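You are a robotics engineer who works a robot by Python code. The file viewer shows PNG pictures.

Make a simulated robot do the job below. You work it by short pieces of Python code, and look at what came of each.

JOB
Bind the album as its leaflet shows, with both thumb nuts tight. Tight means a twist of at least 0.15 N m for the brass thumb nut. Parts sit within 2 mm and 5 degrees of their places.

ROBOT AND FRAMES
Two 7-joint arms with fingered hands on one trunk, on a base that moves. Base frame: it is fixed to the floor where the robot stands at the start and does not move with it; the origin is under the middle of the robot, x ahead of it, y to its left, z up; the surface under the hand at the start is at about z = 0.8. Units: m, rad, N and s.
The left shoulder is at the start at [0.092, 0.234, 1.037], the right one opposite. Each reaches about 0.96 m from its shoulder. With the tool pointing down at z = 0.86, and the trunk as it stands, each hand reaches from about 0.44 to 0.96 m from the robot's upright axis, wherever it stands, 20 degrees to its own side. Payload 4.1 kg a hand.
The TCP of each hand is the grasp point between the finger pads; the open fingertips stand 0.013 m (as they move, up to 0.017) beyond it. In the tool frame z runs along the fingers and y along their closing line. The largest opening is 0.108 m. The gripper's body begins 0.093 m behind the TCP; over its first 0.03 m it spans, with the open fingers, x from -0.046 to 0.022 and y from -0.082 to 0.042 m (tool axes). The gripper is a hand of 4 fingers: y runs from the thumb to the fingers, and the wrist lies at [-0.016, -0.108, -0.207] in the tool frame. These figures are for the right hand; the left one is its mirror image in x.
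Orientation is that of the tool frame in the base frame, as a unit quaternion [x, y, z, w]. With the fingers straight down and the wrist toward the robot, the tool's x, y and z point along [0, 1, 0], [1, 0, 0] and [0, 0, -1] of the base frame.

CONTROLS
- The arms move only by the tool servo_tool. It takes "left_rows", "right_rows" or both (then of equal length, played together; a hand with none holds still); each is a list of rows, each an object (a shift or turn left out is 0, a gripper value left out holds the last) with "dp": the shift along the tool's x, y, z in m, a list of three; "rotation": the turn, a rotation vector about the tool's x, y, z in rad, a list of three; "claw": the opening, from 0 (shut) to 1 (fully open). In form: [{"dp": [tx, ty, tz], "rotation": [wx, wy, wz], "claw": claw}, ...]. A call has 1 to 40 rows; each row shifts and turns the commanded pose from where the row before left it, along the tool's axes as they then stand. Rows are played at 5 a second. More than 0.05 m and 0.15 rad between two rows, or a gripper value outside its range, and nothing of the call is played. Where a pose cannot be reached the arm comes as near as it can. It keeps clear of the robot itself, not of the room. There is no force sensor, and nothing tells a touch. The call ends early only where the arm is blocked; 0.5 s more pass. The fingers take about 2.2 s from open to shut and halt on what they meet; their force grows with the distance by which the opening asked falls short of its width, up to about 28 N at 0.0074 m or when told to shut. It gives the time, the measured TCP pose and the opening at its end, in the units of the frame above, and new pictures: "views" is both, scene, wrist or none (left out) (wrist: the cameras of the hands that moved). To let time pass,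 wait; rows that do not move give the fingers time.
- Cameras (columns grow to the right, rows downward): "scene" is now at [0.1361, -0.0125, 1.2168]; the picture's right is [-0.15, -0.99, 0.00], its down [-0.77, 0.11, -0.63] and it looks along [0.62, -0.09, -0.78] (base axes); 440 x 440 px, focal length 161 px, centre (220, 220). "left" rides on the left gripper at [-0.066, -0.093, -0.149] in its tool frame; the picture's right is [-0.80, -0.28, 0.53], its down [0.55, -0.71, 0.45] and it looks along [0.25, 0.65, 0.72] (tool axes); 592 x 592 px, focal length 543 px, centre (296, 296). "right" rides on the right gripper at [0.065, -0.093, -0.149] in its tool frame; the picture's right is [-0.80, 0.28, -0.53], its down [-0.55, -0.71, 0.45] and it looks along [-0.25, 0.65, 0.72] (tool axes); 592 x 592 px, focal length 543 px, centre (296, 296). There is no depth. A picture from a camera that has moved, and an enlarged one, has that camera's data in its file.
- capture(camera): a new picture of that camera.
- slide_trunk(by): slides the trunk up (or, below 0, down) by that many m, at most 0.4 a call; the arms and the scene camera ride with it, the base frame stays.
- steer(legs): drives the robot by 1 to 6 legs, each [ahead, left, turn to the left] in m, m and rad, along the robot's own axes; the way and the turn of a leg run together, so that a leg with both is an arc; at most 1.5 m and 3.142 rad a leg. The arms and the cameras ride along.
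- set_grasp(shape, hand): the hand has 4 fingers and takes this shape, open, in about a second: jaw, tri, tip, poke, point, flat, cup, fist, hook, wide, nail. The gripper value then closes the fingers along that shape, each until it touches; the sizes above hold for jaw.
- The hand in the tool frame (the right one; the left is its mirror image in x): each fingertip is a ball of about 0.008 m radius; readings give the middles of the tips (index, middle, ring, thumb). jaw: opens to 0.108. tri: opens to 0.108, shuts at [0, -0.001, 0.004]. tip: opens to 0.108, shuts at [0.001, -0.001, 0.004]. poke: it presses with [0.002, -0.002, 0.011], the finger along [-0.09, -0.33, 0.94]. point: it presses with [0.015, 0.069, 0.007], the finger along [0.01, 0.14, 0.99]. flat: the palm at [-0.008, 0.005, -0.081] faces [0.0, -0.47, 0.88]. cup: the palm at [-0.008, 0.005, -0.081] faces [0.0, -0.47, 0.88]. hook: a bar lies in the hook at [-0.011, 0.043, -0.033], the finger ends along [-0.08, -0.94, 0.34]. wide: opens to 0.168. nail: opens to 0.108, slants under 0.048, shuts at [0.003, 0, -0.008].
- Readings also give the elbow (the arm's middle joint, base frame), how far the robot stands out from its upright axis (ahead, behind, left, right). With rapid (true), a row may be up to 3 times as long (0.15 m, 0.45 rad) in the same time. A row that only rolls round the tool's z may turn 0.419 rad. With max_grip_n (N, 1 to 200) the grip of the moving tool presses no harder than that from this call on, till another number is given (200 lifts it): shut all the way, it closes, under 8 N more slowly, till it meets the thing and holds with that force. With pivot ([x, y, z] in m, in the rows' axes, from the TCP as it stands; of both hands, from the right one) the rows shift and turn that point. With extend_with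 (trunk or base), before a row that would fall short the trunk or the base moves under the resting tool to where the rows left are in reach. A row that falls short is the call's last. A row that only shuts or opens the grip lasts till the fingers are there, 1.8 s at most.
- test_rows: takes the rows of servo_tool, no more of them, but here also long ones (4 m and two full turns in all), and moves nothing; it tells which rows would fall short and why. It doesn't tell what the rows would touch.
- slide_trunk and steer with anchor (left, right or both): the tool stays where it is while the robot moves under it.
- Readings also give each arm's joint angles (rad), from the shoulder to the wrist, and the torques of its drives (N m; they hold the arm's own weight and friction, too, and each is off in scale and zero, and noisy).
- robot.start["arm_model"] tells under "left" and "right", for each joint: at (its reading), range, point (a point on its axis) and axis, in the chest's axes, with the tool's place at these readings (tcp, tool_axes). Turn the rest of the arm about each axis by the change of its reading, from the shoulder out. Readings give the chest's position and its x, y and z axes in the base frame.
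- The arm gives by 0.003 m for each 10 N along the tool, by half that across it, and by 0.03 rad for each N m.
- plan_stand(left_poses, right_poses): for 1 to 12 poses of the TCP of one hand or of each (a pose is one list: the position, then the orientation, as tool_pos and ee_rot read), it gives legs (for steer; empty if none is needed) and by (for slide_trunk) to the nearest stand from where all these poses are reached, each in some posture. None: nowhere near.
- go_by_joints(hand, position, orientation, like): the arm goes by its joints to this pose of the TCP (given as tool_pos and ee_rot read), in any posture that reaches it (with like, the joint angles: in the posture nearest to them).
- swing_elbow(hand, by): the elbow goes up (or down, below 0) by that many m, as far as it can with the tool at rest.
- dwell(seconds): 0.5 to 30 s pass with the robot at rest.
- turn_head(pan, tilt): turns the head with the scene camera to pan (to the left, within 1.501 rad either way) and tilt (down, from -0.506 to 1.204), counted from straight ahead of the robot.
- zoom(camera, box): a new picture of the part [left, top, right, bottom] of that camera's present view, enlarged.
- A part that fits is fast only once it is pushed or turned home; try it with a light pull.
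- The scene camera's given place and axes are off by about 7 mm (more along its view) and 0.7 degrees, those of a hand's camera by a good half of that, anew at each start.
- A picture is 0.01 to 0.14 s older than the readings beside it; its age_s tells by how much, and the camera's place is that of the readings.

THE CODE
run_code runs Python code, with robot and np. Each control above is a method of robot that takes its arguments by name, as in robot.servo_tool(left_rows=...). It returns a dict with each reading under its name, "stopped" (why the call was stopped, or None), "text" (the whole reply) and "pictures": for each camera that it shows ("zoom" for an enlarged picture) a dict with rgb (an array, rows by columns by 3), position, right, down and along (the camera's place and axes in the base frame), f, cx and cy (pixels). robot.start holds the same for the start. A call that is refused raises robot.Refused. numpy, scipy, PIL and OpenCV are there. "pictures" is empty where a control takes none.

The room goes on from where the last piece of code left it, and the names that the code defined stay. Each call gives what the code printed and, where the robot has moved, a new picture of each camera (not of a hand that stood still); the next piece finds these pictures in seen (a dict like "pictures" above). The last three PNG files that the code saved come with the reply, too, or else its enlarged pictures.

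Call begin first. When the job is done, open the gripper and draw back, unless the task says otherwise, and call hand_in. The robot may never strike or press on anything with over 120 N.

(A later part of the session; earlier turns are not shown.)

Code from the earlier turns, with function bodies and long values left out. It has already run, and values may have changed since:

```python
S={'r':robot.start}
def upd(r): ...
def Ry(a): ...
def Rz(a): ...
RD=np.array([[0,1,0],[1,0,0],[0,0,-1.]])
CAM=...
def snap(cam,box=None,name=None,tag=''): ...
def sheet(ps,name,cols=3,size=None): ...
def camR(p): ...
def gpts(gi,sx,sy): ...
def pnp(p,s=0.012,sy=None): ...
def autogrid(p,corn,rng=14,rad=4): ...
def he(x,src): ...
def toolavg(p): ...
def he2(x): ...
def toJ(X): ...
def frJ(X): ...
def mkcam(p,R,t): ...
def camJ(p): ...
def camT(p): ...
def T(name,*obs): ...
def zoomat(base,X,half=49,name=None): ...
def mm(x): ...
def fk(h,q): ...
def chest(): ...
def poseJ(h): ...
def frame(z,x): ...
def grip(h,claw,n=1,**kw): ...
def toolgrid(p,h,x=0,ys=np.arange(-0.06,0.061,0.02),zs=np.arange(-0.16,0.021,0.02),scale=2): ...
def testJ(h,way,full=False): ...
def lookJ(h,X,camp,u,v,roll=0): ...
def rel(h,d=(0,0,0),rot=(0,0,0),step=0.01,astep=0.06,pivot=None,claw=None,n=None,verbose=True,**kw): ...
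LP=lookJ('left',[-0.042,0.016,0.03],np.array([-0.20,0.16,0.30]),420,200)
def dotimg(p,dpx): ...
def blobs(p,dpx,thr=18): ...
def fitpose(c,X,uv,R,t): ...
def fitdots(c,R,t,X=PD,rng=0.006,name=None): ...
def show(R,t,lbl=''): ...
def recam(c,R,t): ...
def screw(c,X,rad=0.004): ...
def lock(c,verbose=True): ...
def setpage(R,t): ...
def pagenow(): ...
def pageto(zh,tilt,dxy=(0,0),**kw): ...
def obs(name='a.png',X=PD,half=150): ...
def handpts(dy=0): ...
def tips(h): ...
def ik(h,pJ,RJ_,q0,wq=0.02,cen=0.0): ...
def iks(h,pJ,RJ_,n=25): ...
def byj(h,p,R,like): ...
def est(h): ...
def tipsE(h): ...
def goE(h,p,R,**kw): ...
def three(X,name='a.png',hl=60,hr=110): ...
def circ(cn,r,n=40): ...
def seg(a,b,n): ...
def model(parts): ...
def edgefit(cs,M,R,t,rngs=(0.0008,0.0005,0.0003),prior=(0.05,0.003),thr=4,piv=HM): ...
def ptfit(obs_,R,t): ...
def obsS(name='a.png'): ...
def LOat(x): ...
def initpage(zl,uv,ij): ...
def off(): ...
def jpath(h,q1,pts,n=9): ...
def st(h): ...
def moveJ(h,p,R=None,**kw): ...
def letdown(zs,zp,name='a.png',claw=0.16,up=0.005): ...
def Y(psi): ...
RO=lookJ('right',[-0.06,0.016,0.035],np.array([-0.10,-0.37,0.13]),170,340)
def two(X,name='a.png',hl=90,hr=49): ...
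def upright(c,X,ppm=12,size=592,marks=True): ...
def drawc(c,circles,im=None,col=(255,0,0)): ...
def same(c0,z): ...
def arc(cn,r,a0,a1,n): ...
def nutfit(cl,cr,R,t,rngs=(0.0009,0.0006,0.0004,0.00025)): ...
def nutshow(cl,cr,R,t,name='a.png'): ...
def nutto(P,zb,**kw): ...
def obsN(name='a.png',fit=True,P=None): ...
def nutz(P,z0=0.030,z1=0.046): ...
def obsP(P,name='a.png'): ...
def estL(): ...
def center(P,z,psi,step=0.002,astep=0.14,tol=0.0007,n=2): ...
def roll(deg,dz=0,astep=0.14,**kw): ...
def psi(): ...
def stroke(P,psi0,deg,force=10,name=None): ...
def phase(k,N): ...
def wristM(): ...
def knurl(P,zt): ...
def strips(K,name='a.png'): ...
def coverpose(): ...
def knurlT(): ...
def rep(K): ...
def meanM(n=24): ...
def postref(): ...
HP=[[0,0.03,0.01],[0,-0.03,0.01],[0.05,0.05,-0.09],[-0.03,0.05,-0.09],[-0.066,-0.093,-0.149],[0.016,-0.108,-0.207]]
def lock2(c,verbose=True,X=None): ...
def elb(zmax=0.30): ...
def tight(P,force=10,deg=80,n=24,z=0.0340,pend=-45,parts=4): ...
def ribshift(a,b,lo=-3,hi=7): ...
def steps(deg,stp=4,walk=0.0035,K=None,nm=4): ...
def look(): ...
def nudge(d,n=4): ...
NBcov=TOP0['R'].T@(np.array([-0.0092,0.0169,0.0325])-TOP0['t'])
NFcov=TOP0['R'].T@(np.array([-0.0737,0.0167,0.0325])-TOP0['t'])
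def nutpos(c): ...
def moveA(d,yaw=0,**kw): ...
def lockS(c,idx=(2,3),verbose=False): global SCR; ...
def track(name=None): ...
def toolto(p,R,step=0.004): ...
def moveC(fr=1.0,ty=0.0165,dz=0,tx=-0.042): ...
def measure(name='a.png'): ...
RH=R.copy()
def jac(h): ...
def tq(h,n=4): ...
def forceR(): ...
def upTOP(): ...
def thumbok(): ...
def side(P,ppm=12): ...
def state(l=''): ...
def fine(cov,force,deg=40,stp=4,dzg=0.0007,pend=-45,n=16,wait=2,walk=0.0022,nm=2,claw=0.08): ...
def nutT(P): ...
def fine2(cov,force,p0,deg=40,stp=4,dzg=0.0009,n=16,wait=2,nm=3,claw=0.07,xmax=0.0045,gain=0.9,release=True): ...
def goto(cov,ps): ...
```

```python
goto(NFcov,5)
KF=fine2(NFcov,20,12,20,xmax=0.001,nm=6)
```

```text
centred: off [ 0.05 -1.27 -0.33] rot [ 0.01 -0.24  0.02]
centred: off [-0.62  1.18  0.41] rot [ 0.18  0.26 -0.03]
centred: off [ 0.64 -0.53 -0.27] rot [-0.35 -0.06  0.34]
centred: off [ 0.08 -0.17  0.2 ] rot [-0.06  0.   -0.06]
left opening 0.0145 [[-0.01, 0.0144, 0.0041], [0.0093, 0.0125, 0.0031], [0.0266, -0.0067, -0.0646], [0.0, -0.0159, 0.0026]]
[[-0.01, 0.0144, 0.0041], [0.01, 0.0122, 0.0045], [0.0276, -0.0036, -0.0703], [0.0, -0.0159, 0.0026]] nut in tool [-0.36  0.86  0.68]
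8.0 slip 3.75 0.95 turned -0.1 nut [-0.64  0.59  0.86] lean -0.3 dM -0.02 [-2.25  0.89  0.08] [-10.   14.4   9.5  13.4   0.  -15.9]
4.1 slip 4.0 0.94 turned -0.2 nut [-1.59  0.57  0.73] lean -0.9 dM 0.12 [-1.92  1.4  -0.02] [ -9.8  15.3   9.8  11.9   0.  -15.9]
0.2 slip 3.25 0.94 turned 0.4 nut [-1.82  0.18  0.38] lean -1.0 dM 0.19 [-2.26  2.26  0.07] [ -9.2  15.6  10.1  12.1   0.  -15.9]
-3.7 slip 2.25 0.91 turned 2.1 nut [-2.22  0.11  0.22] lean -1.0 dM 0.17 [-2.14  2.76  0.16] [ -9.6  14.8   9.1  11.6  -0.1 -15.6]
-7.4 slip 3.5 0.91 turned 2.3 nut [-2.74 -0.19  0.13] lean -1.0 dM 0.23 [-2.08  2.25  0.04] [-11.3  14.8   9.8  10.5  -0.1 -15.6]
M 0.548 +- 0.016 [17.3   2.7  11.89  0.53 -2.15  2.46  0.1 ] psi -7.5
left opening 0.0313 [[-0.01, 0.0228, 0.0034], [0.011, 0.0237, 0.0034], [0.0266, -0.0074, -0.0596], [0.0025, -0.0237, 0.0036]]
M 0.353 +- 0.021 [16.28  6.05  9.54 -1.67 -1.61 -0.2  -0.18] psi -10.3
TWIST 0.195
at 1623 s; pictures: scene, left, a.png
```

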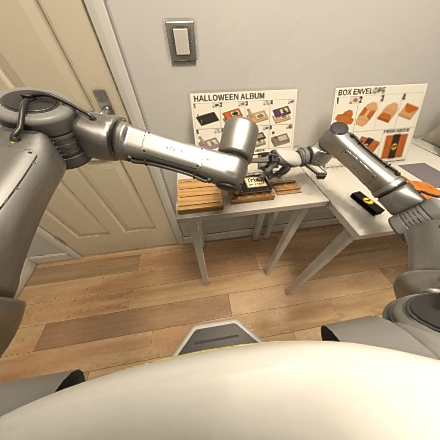

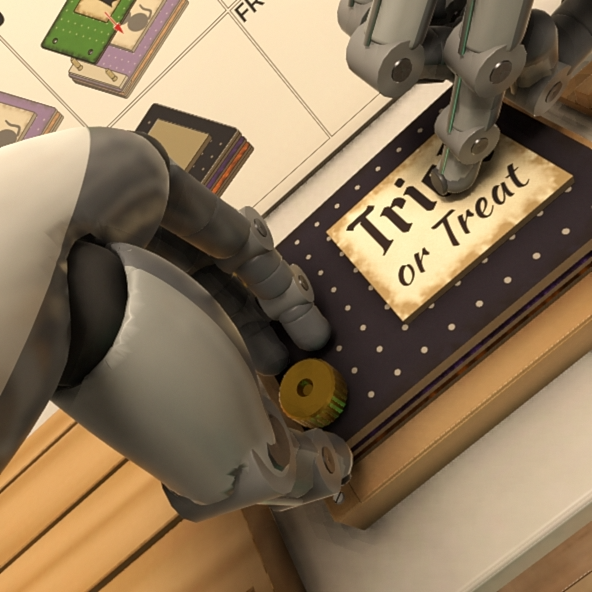

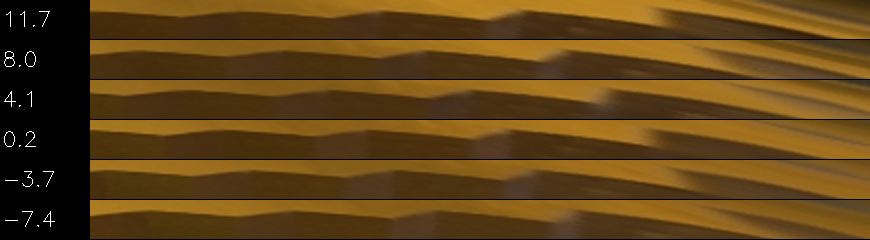

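```python
rel('left',[0,0,0.03],step=0.006,verbose=False)
moveJ('right',poseJ('right')[0]+[0,-0.02,0.03],RH,step=0.008); moveJ('right',RO[0],RO[1],step=0.012); st('right')
moveJ('left',[-0.05,0.04,0.11],Y(-40),step=0.012,astep=0.1); moveJ('left',[-0.045,0.06,0.12],Y(-60),step=0.012,astep=0.1)
measure()
```

```text
right at [ 0.5367 -0.2229  0.8895] err mm [-0.7 -0.1  0.1] deg [-0.02  0.06  0.15] open 0.0 t 1625.5
right at [ 0.5725 -0.3206  0.9211] err mm [ 0.  -1.3  0. ] deg [ 0.3  -0.02 -0.43] open 0.0 t 1627.6
right [ -33.82 -199.59   96.14] [ 0.785  1.122 -0.258  1.25   2.566 -1.6   -1.337] elbow [-0.362 -0.393  0.124]
left at [ 0.4959 -0.0932  0.9363] err mm [ 0.  -0.2  1.3] deg [ 0.06 -0.1   0.2 ] open 0.0309 t 1629.4
left at [ 0.4961 -0.0732  0.9466] err mm [ 0.5 -0.8  1.6] deg [-0.02 -0.26 -0.07] open 0.0309 t 1630.5
screws 3 corr [ 0.04  0.91 -1.  ] res [ 0.01  0.05  0.12  0.02 -0.13 -0.05]
left 28 0.07 HB [-11.17  15.81  17.7 ] HF [-75.17  16.09  17.66] rpy [-0.56 -0.03 -0.25]
right lock pts 24 corr [ 0.31 -0.64  0.17] rms 0.04
at 1630 s; pictures: scene, right, left, a.png
```

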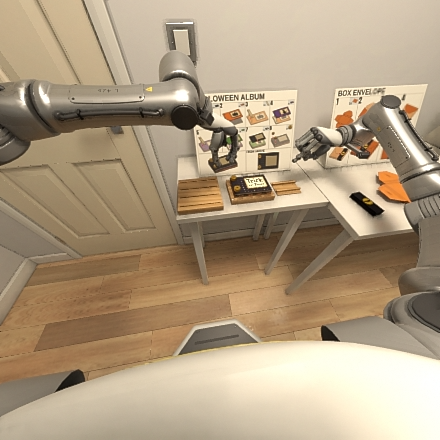

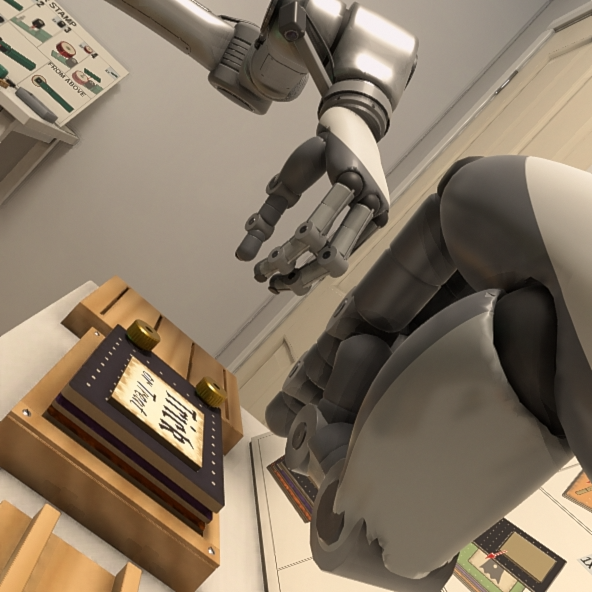

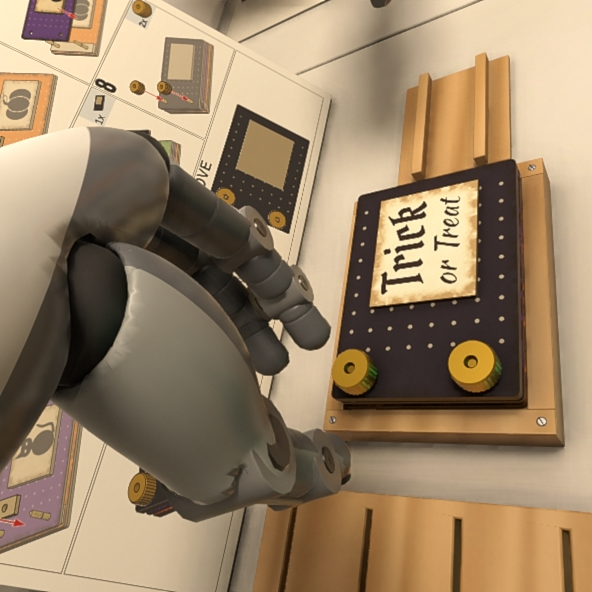

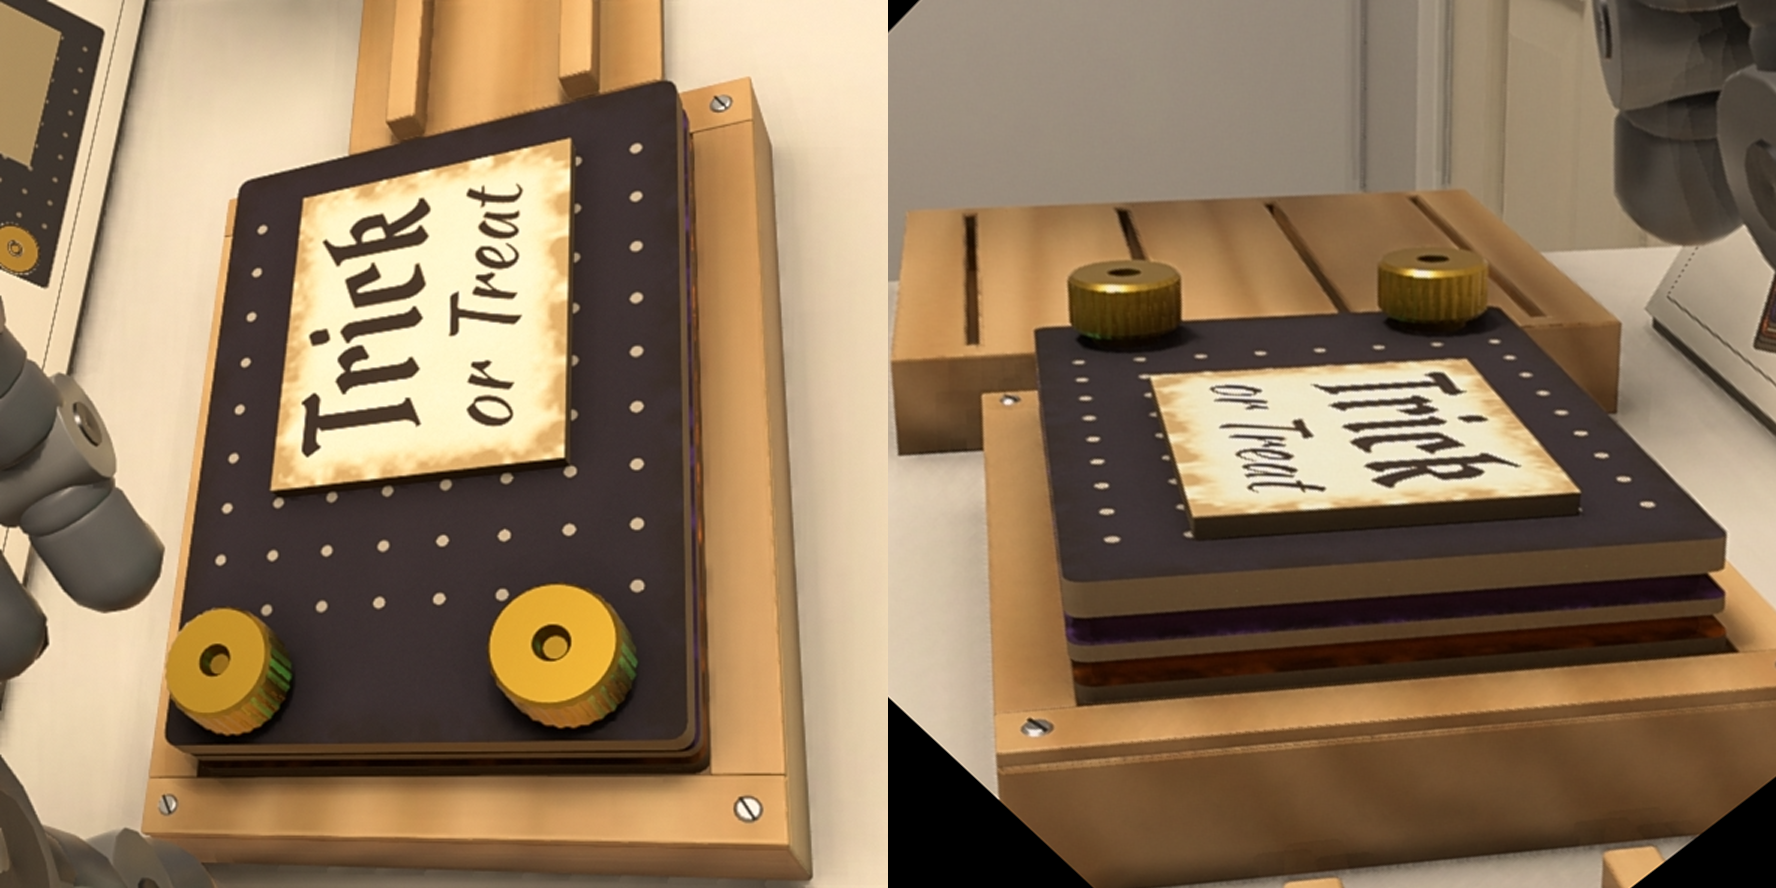

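```python
RL=Rz(-75)@Ry(-28)@Y(0)
cands=[([-0.06,0.15,0.085],Rz(-100)@Ry(-25)@RD),([-0.05,0.16,0.09],Rz(-110)@Ry(-20)@RD),(LP[0],LP[1])]
for p,R in cands:
    cam=np.array(p)+R@CAM['left']['pt']; low=min((np.array(p)+R@np.array(v))[2] for v in HP)
    print(np.round(cam,3),round(low,3)); testJ('left',[([-0.05,0.12,0.13],Y(-70)),(p,R)])
sc=snap('scene'); z=snap('scene',[215,155,295,235]); sheet([z],'a.png',size=888)
```

```text
[-0.095  0.31   0.18 ] 0.063
[1, 3] every row is in reach
[-0.06   0.315  0.198] 0.07
[1, 3] every row is in reach
[-0.2   0.16  0.3 ] 0.13
[1, 3] every row is in reach
at 1630 s; pictures: scene, a.png
```

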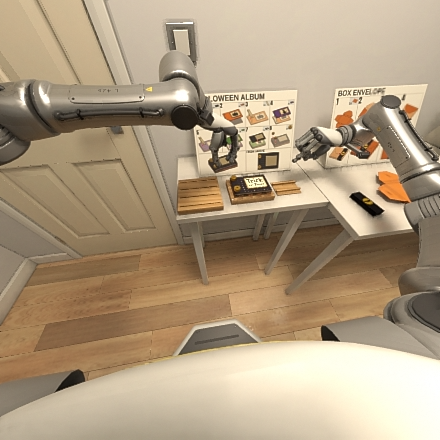

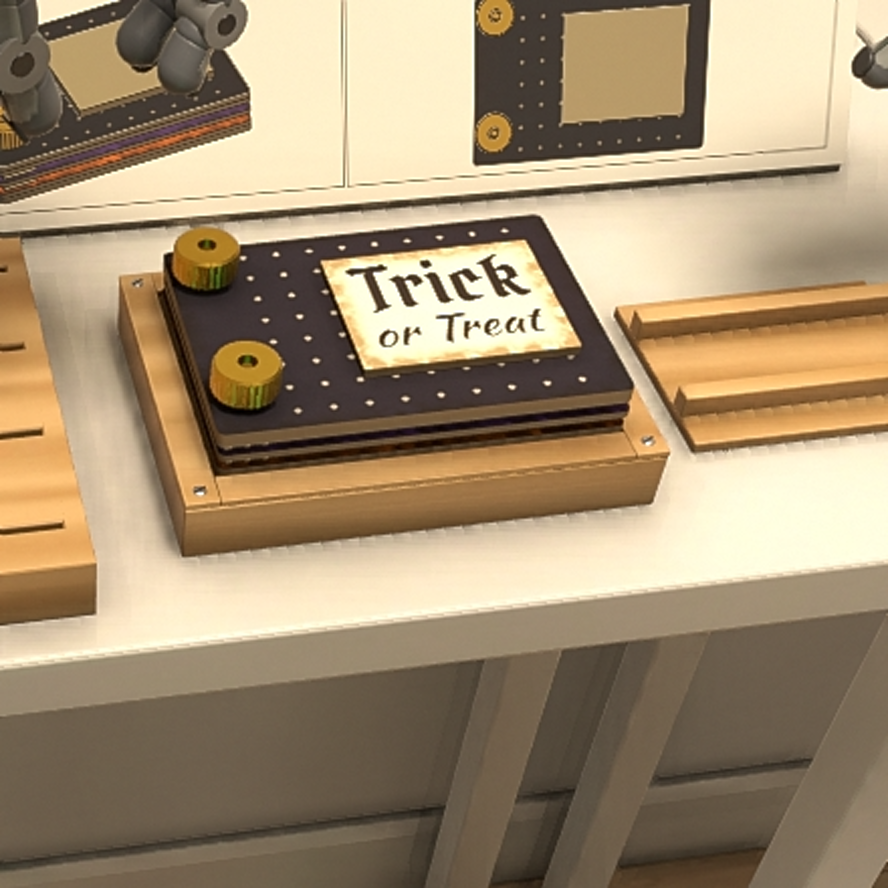

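```python
moveJ('left',[-0.05,0.12,0.13],Y(-70),step=0.015,astep=0.1); moveJ('left',*cands[0],step=0.012,astep=0.08); st('left')
bl=snap('left'); z=zoomat(bl,[-0.042,0.02,0.012],100); c=lock2(camJ(z))
sheet([upright(c,[-0.042,0.02,0.012],ppm=7,size=888),bl],'a.png',size=888)
```

```text
left at [ 0.4772 -0.0165  0.9528] err mm [ 1.7 -0.9 -2.2] deg [-0.03  0.11 -0.19] open 0.0309 t 1632.0
left at [0.4553 0.0124 0.9121] err mm [-2.9  1.6  2.1] deg [0.15 0.18 0.27] open 0.0309 t 1634.2
left [-62.45 152.27  87.14] [ 1.25   0.878 -0.881  1.789  2.194 -0.965 -0.735] elbow [-0.233  0.596  0.182]
left lock pts 10 corr [ 0.25 -0.18 -0.26] rms 0.12
at 1634 s; pictures: scene, left, a.png
```

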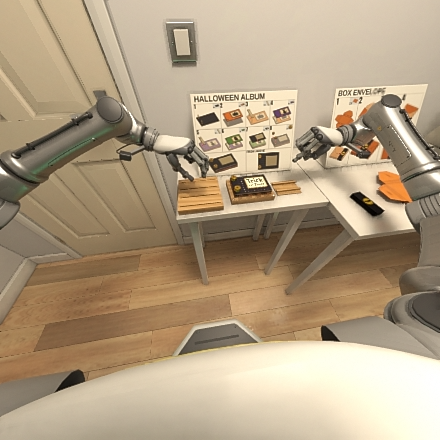

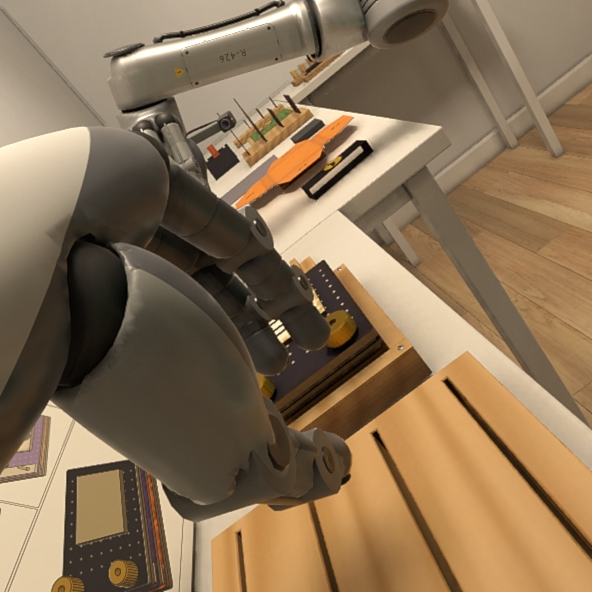

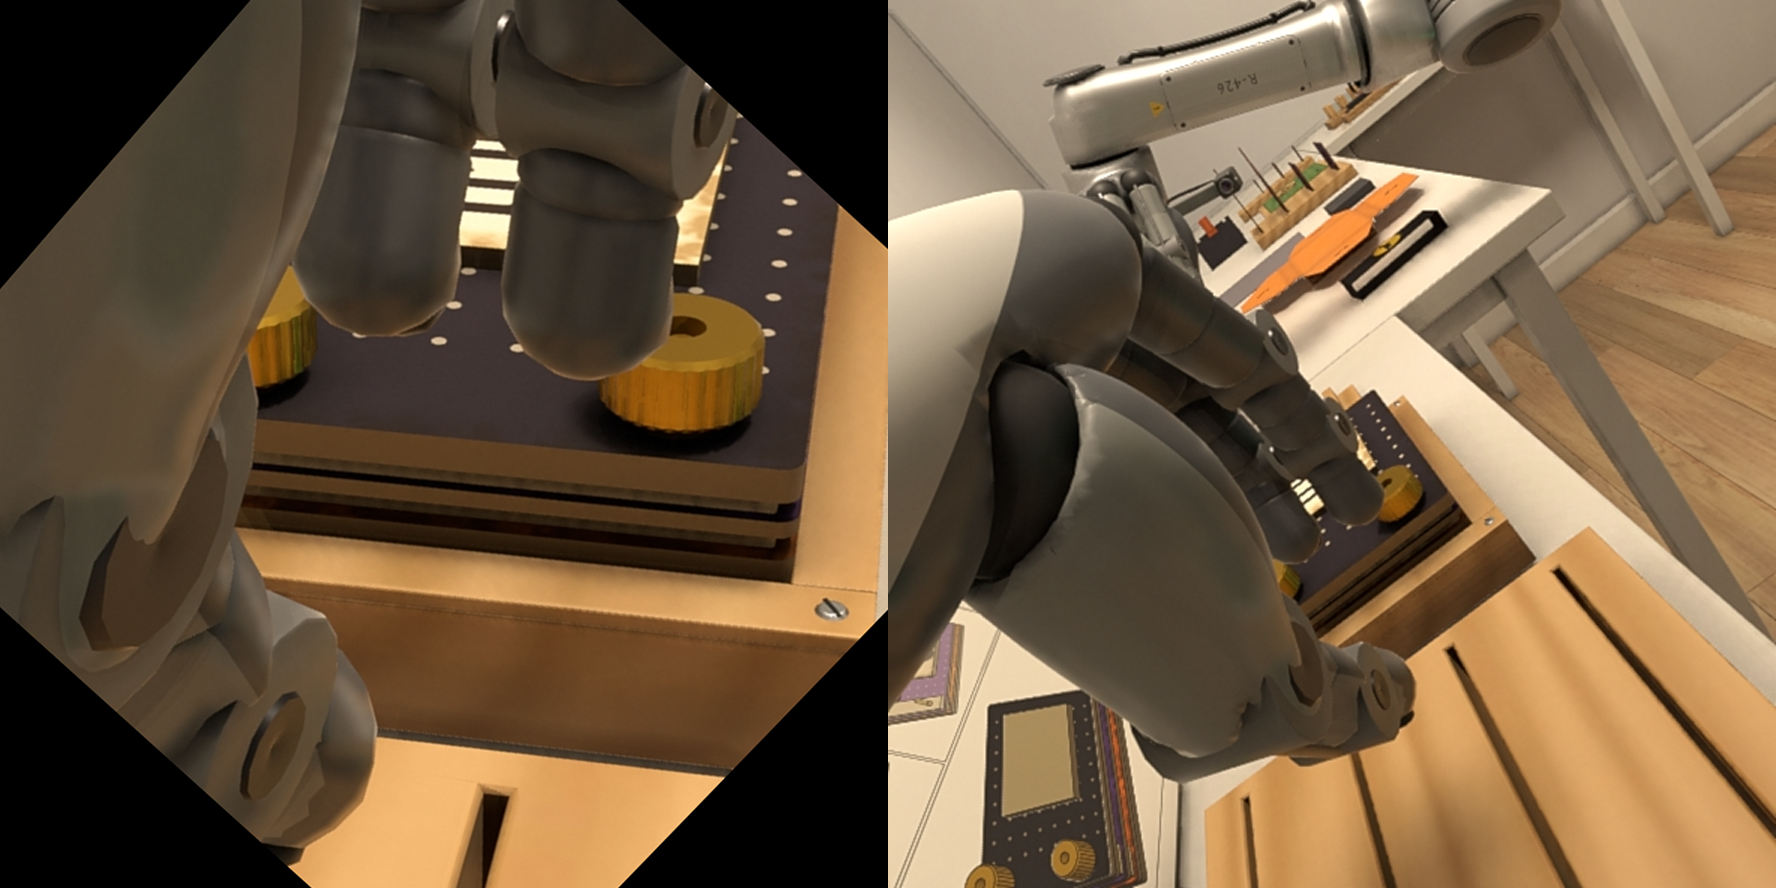

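```python
wl=[([-0.08,0.17,0.16],cands[0][1]),([-0.12,0.23,0.19],cands[0][1])]; wr=[([-0.045,-0.21,0.16],RO[1]),([-0.09,-0.24,0.19],RO[1])]
if testJ('left',wl):
    for p,R in wl: moveJ('left',p,R,step=0.015)
if testJ('right',wr):
    for p,R in wr: moveJ('right',p,R,step=0.015)
upd(robot.set_grasp(shape='jaw',hand='left')); upd(robot.set_grasp(shape='jaw',hand='right')); upd(robot.dwell(seconds=3))
st('left'); st('right'); print(S['r']['left_opening'],S['r']['right_opening'])
s0=dict(robot.start['pictures']['scene']); s1=snap('scene'); z=snap('scene',[165,80,325,240])
sheet([s0,s1],'a.png',size=800); sheet([z],'b.png',size=888)
```

```text
[1, 2] every row is in reach
left at [0.4342 0.0247 0.9835] err mm [ 0.4 -0.4 -1.5] deg [-0.21  0.06 -0.17] open 0.0309 t 1636.0
left at [0.3789 0.0733 1.0145] err mm [-1.   0.4 -0.5] deg [-0.2  -0.14 -0.01] open 0.0309 t 1637.7
[1, 2] every row is in reach
right at [ 0.5664 -0.3334  0.9863] err mm [2.1 0.1 1.3] deg [ 0.15 -0.01  0.07] open 0.0 t 1639.2
right at [ 0.5277 -0.3757  1.0146] err mm [-0.7 -1.7 -0.4] deg [-0.31 -0.04 -0.05] open 0.0 t 1640.6
left [-121.06  230.55  189.64] [ 1.264  1.114 -0.682  1.937  2.375 -1.082 -0.635] elbow [-0.285  0.663  0.226]
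right [ -90.75 -241.49  189.24] [ 0.754  1.274 -0.101  1.325  2.676 -1.669 -1.175] elbow [-0.399 -0.424  0.157]
0.1045 0.1039
at 1646 s; pictures: scene, right, left, a.png, b.png
```

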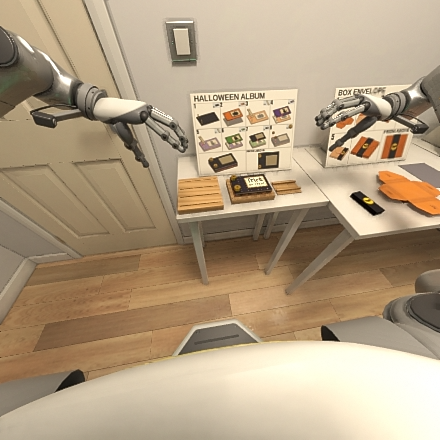

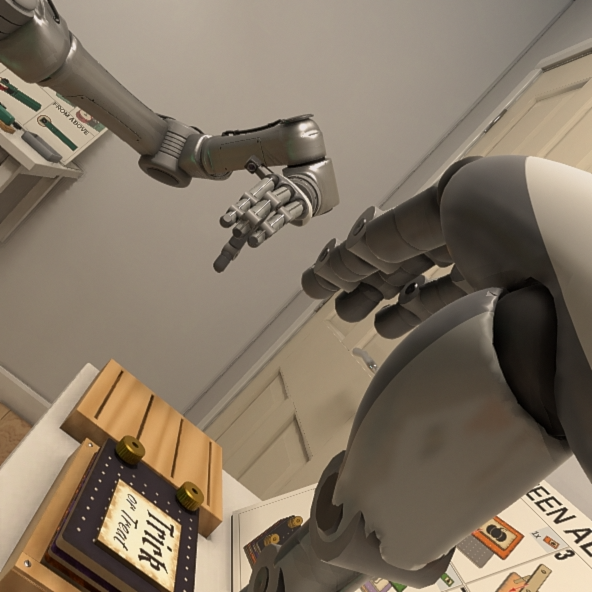

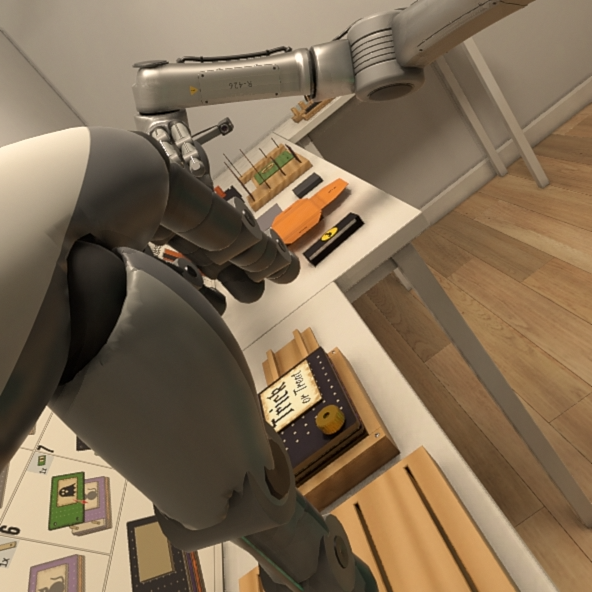

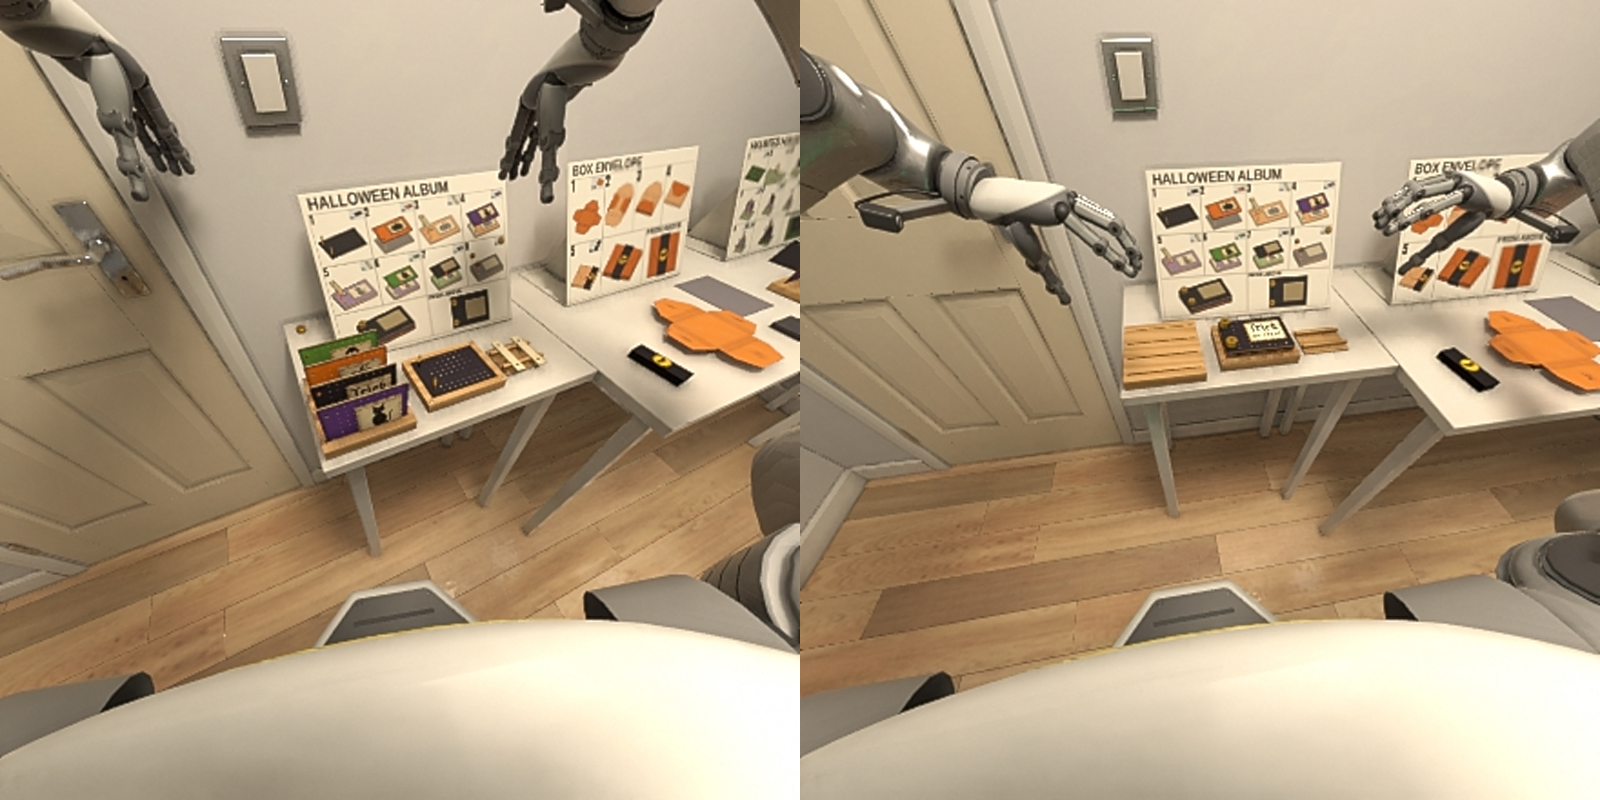

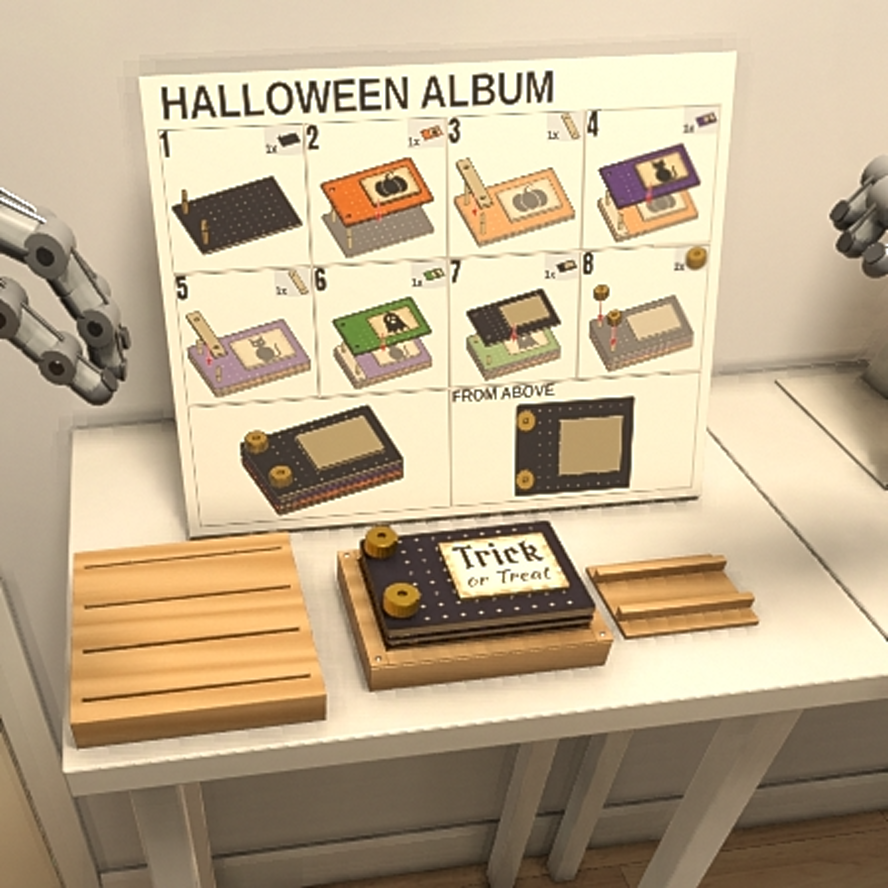

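Request:
hand_in()

```text
Handed in.
```

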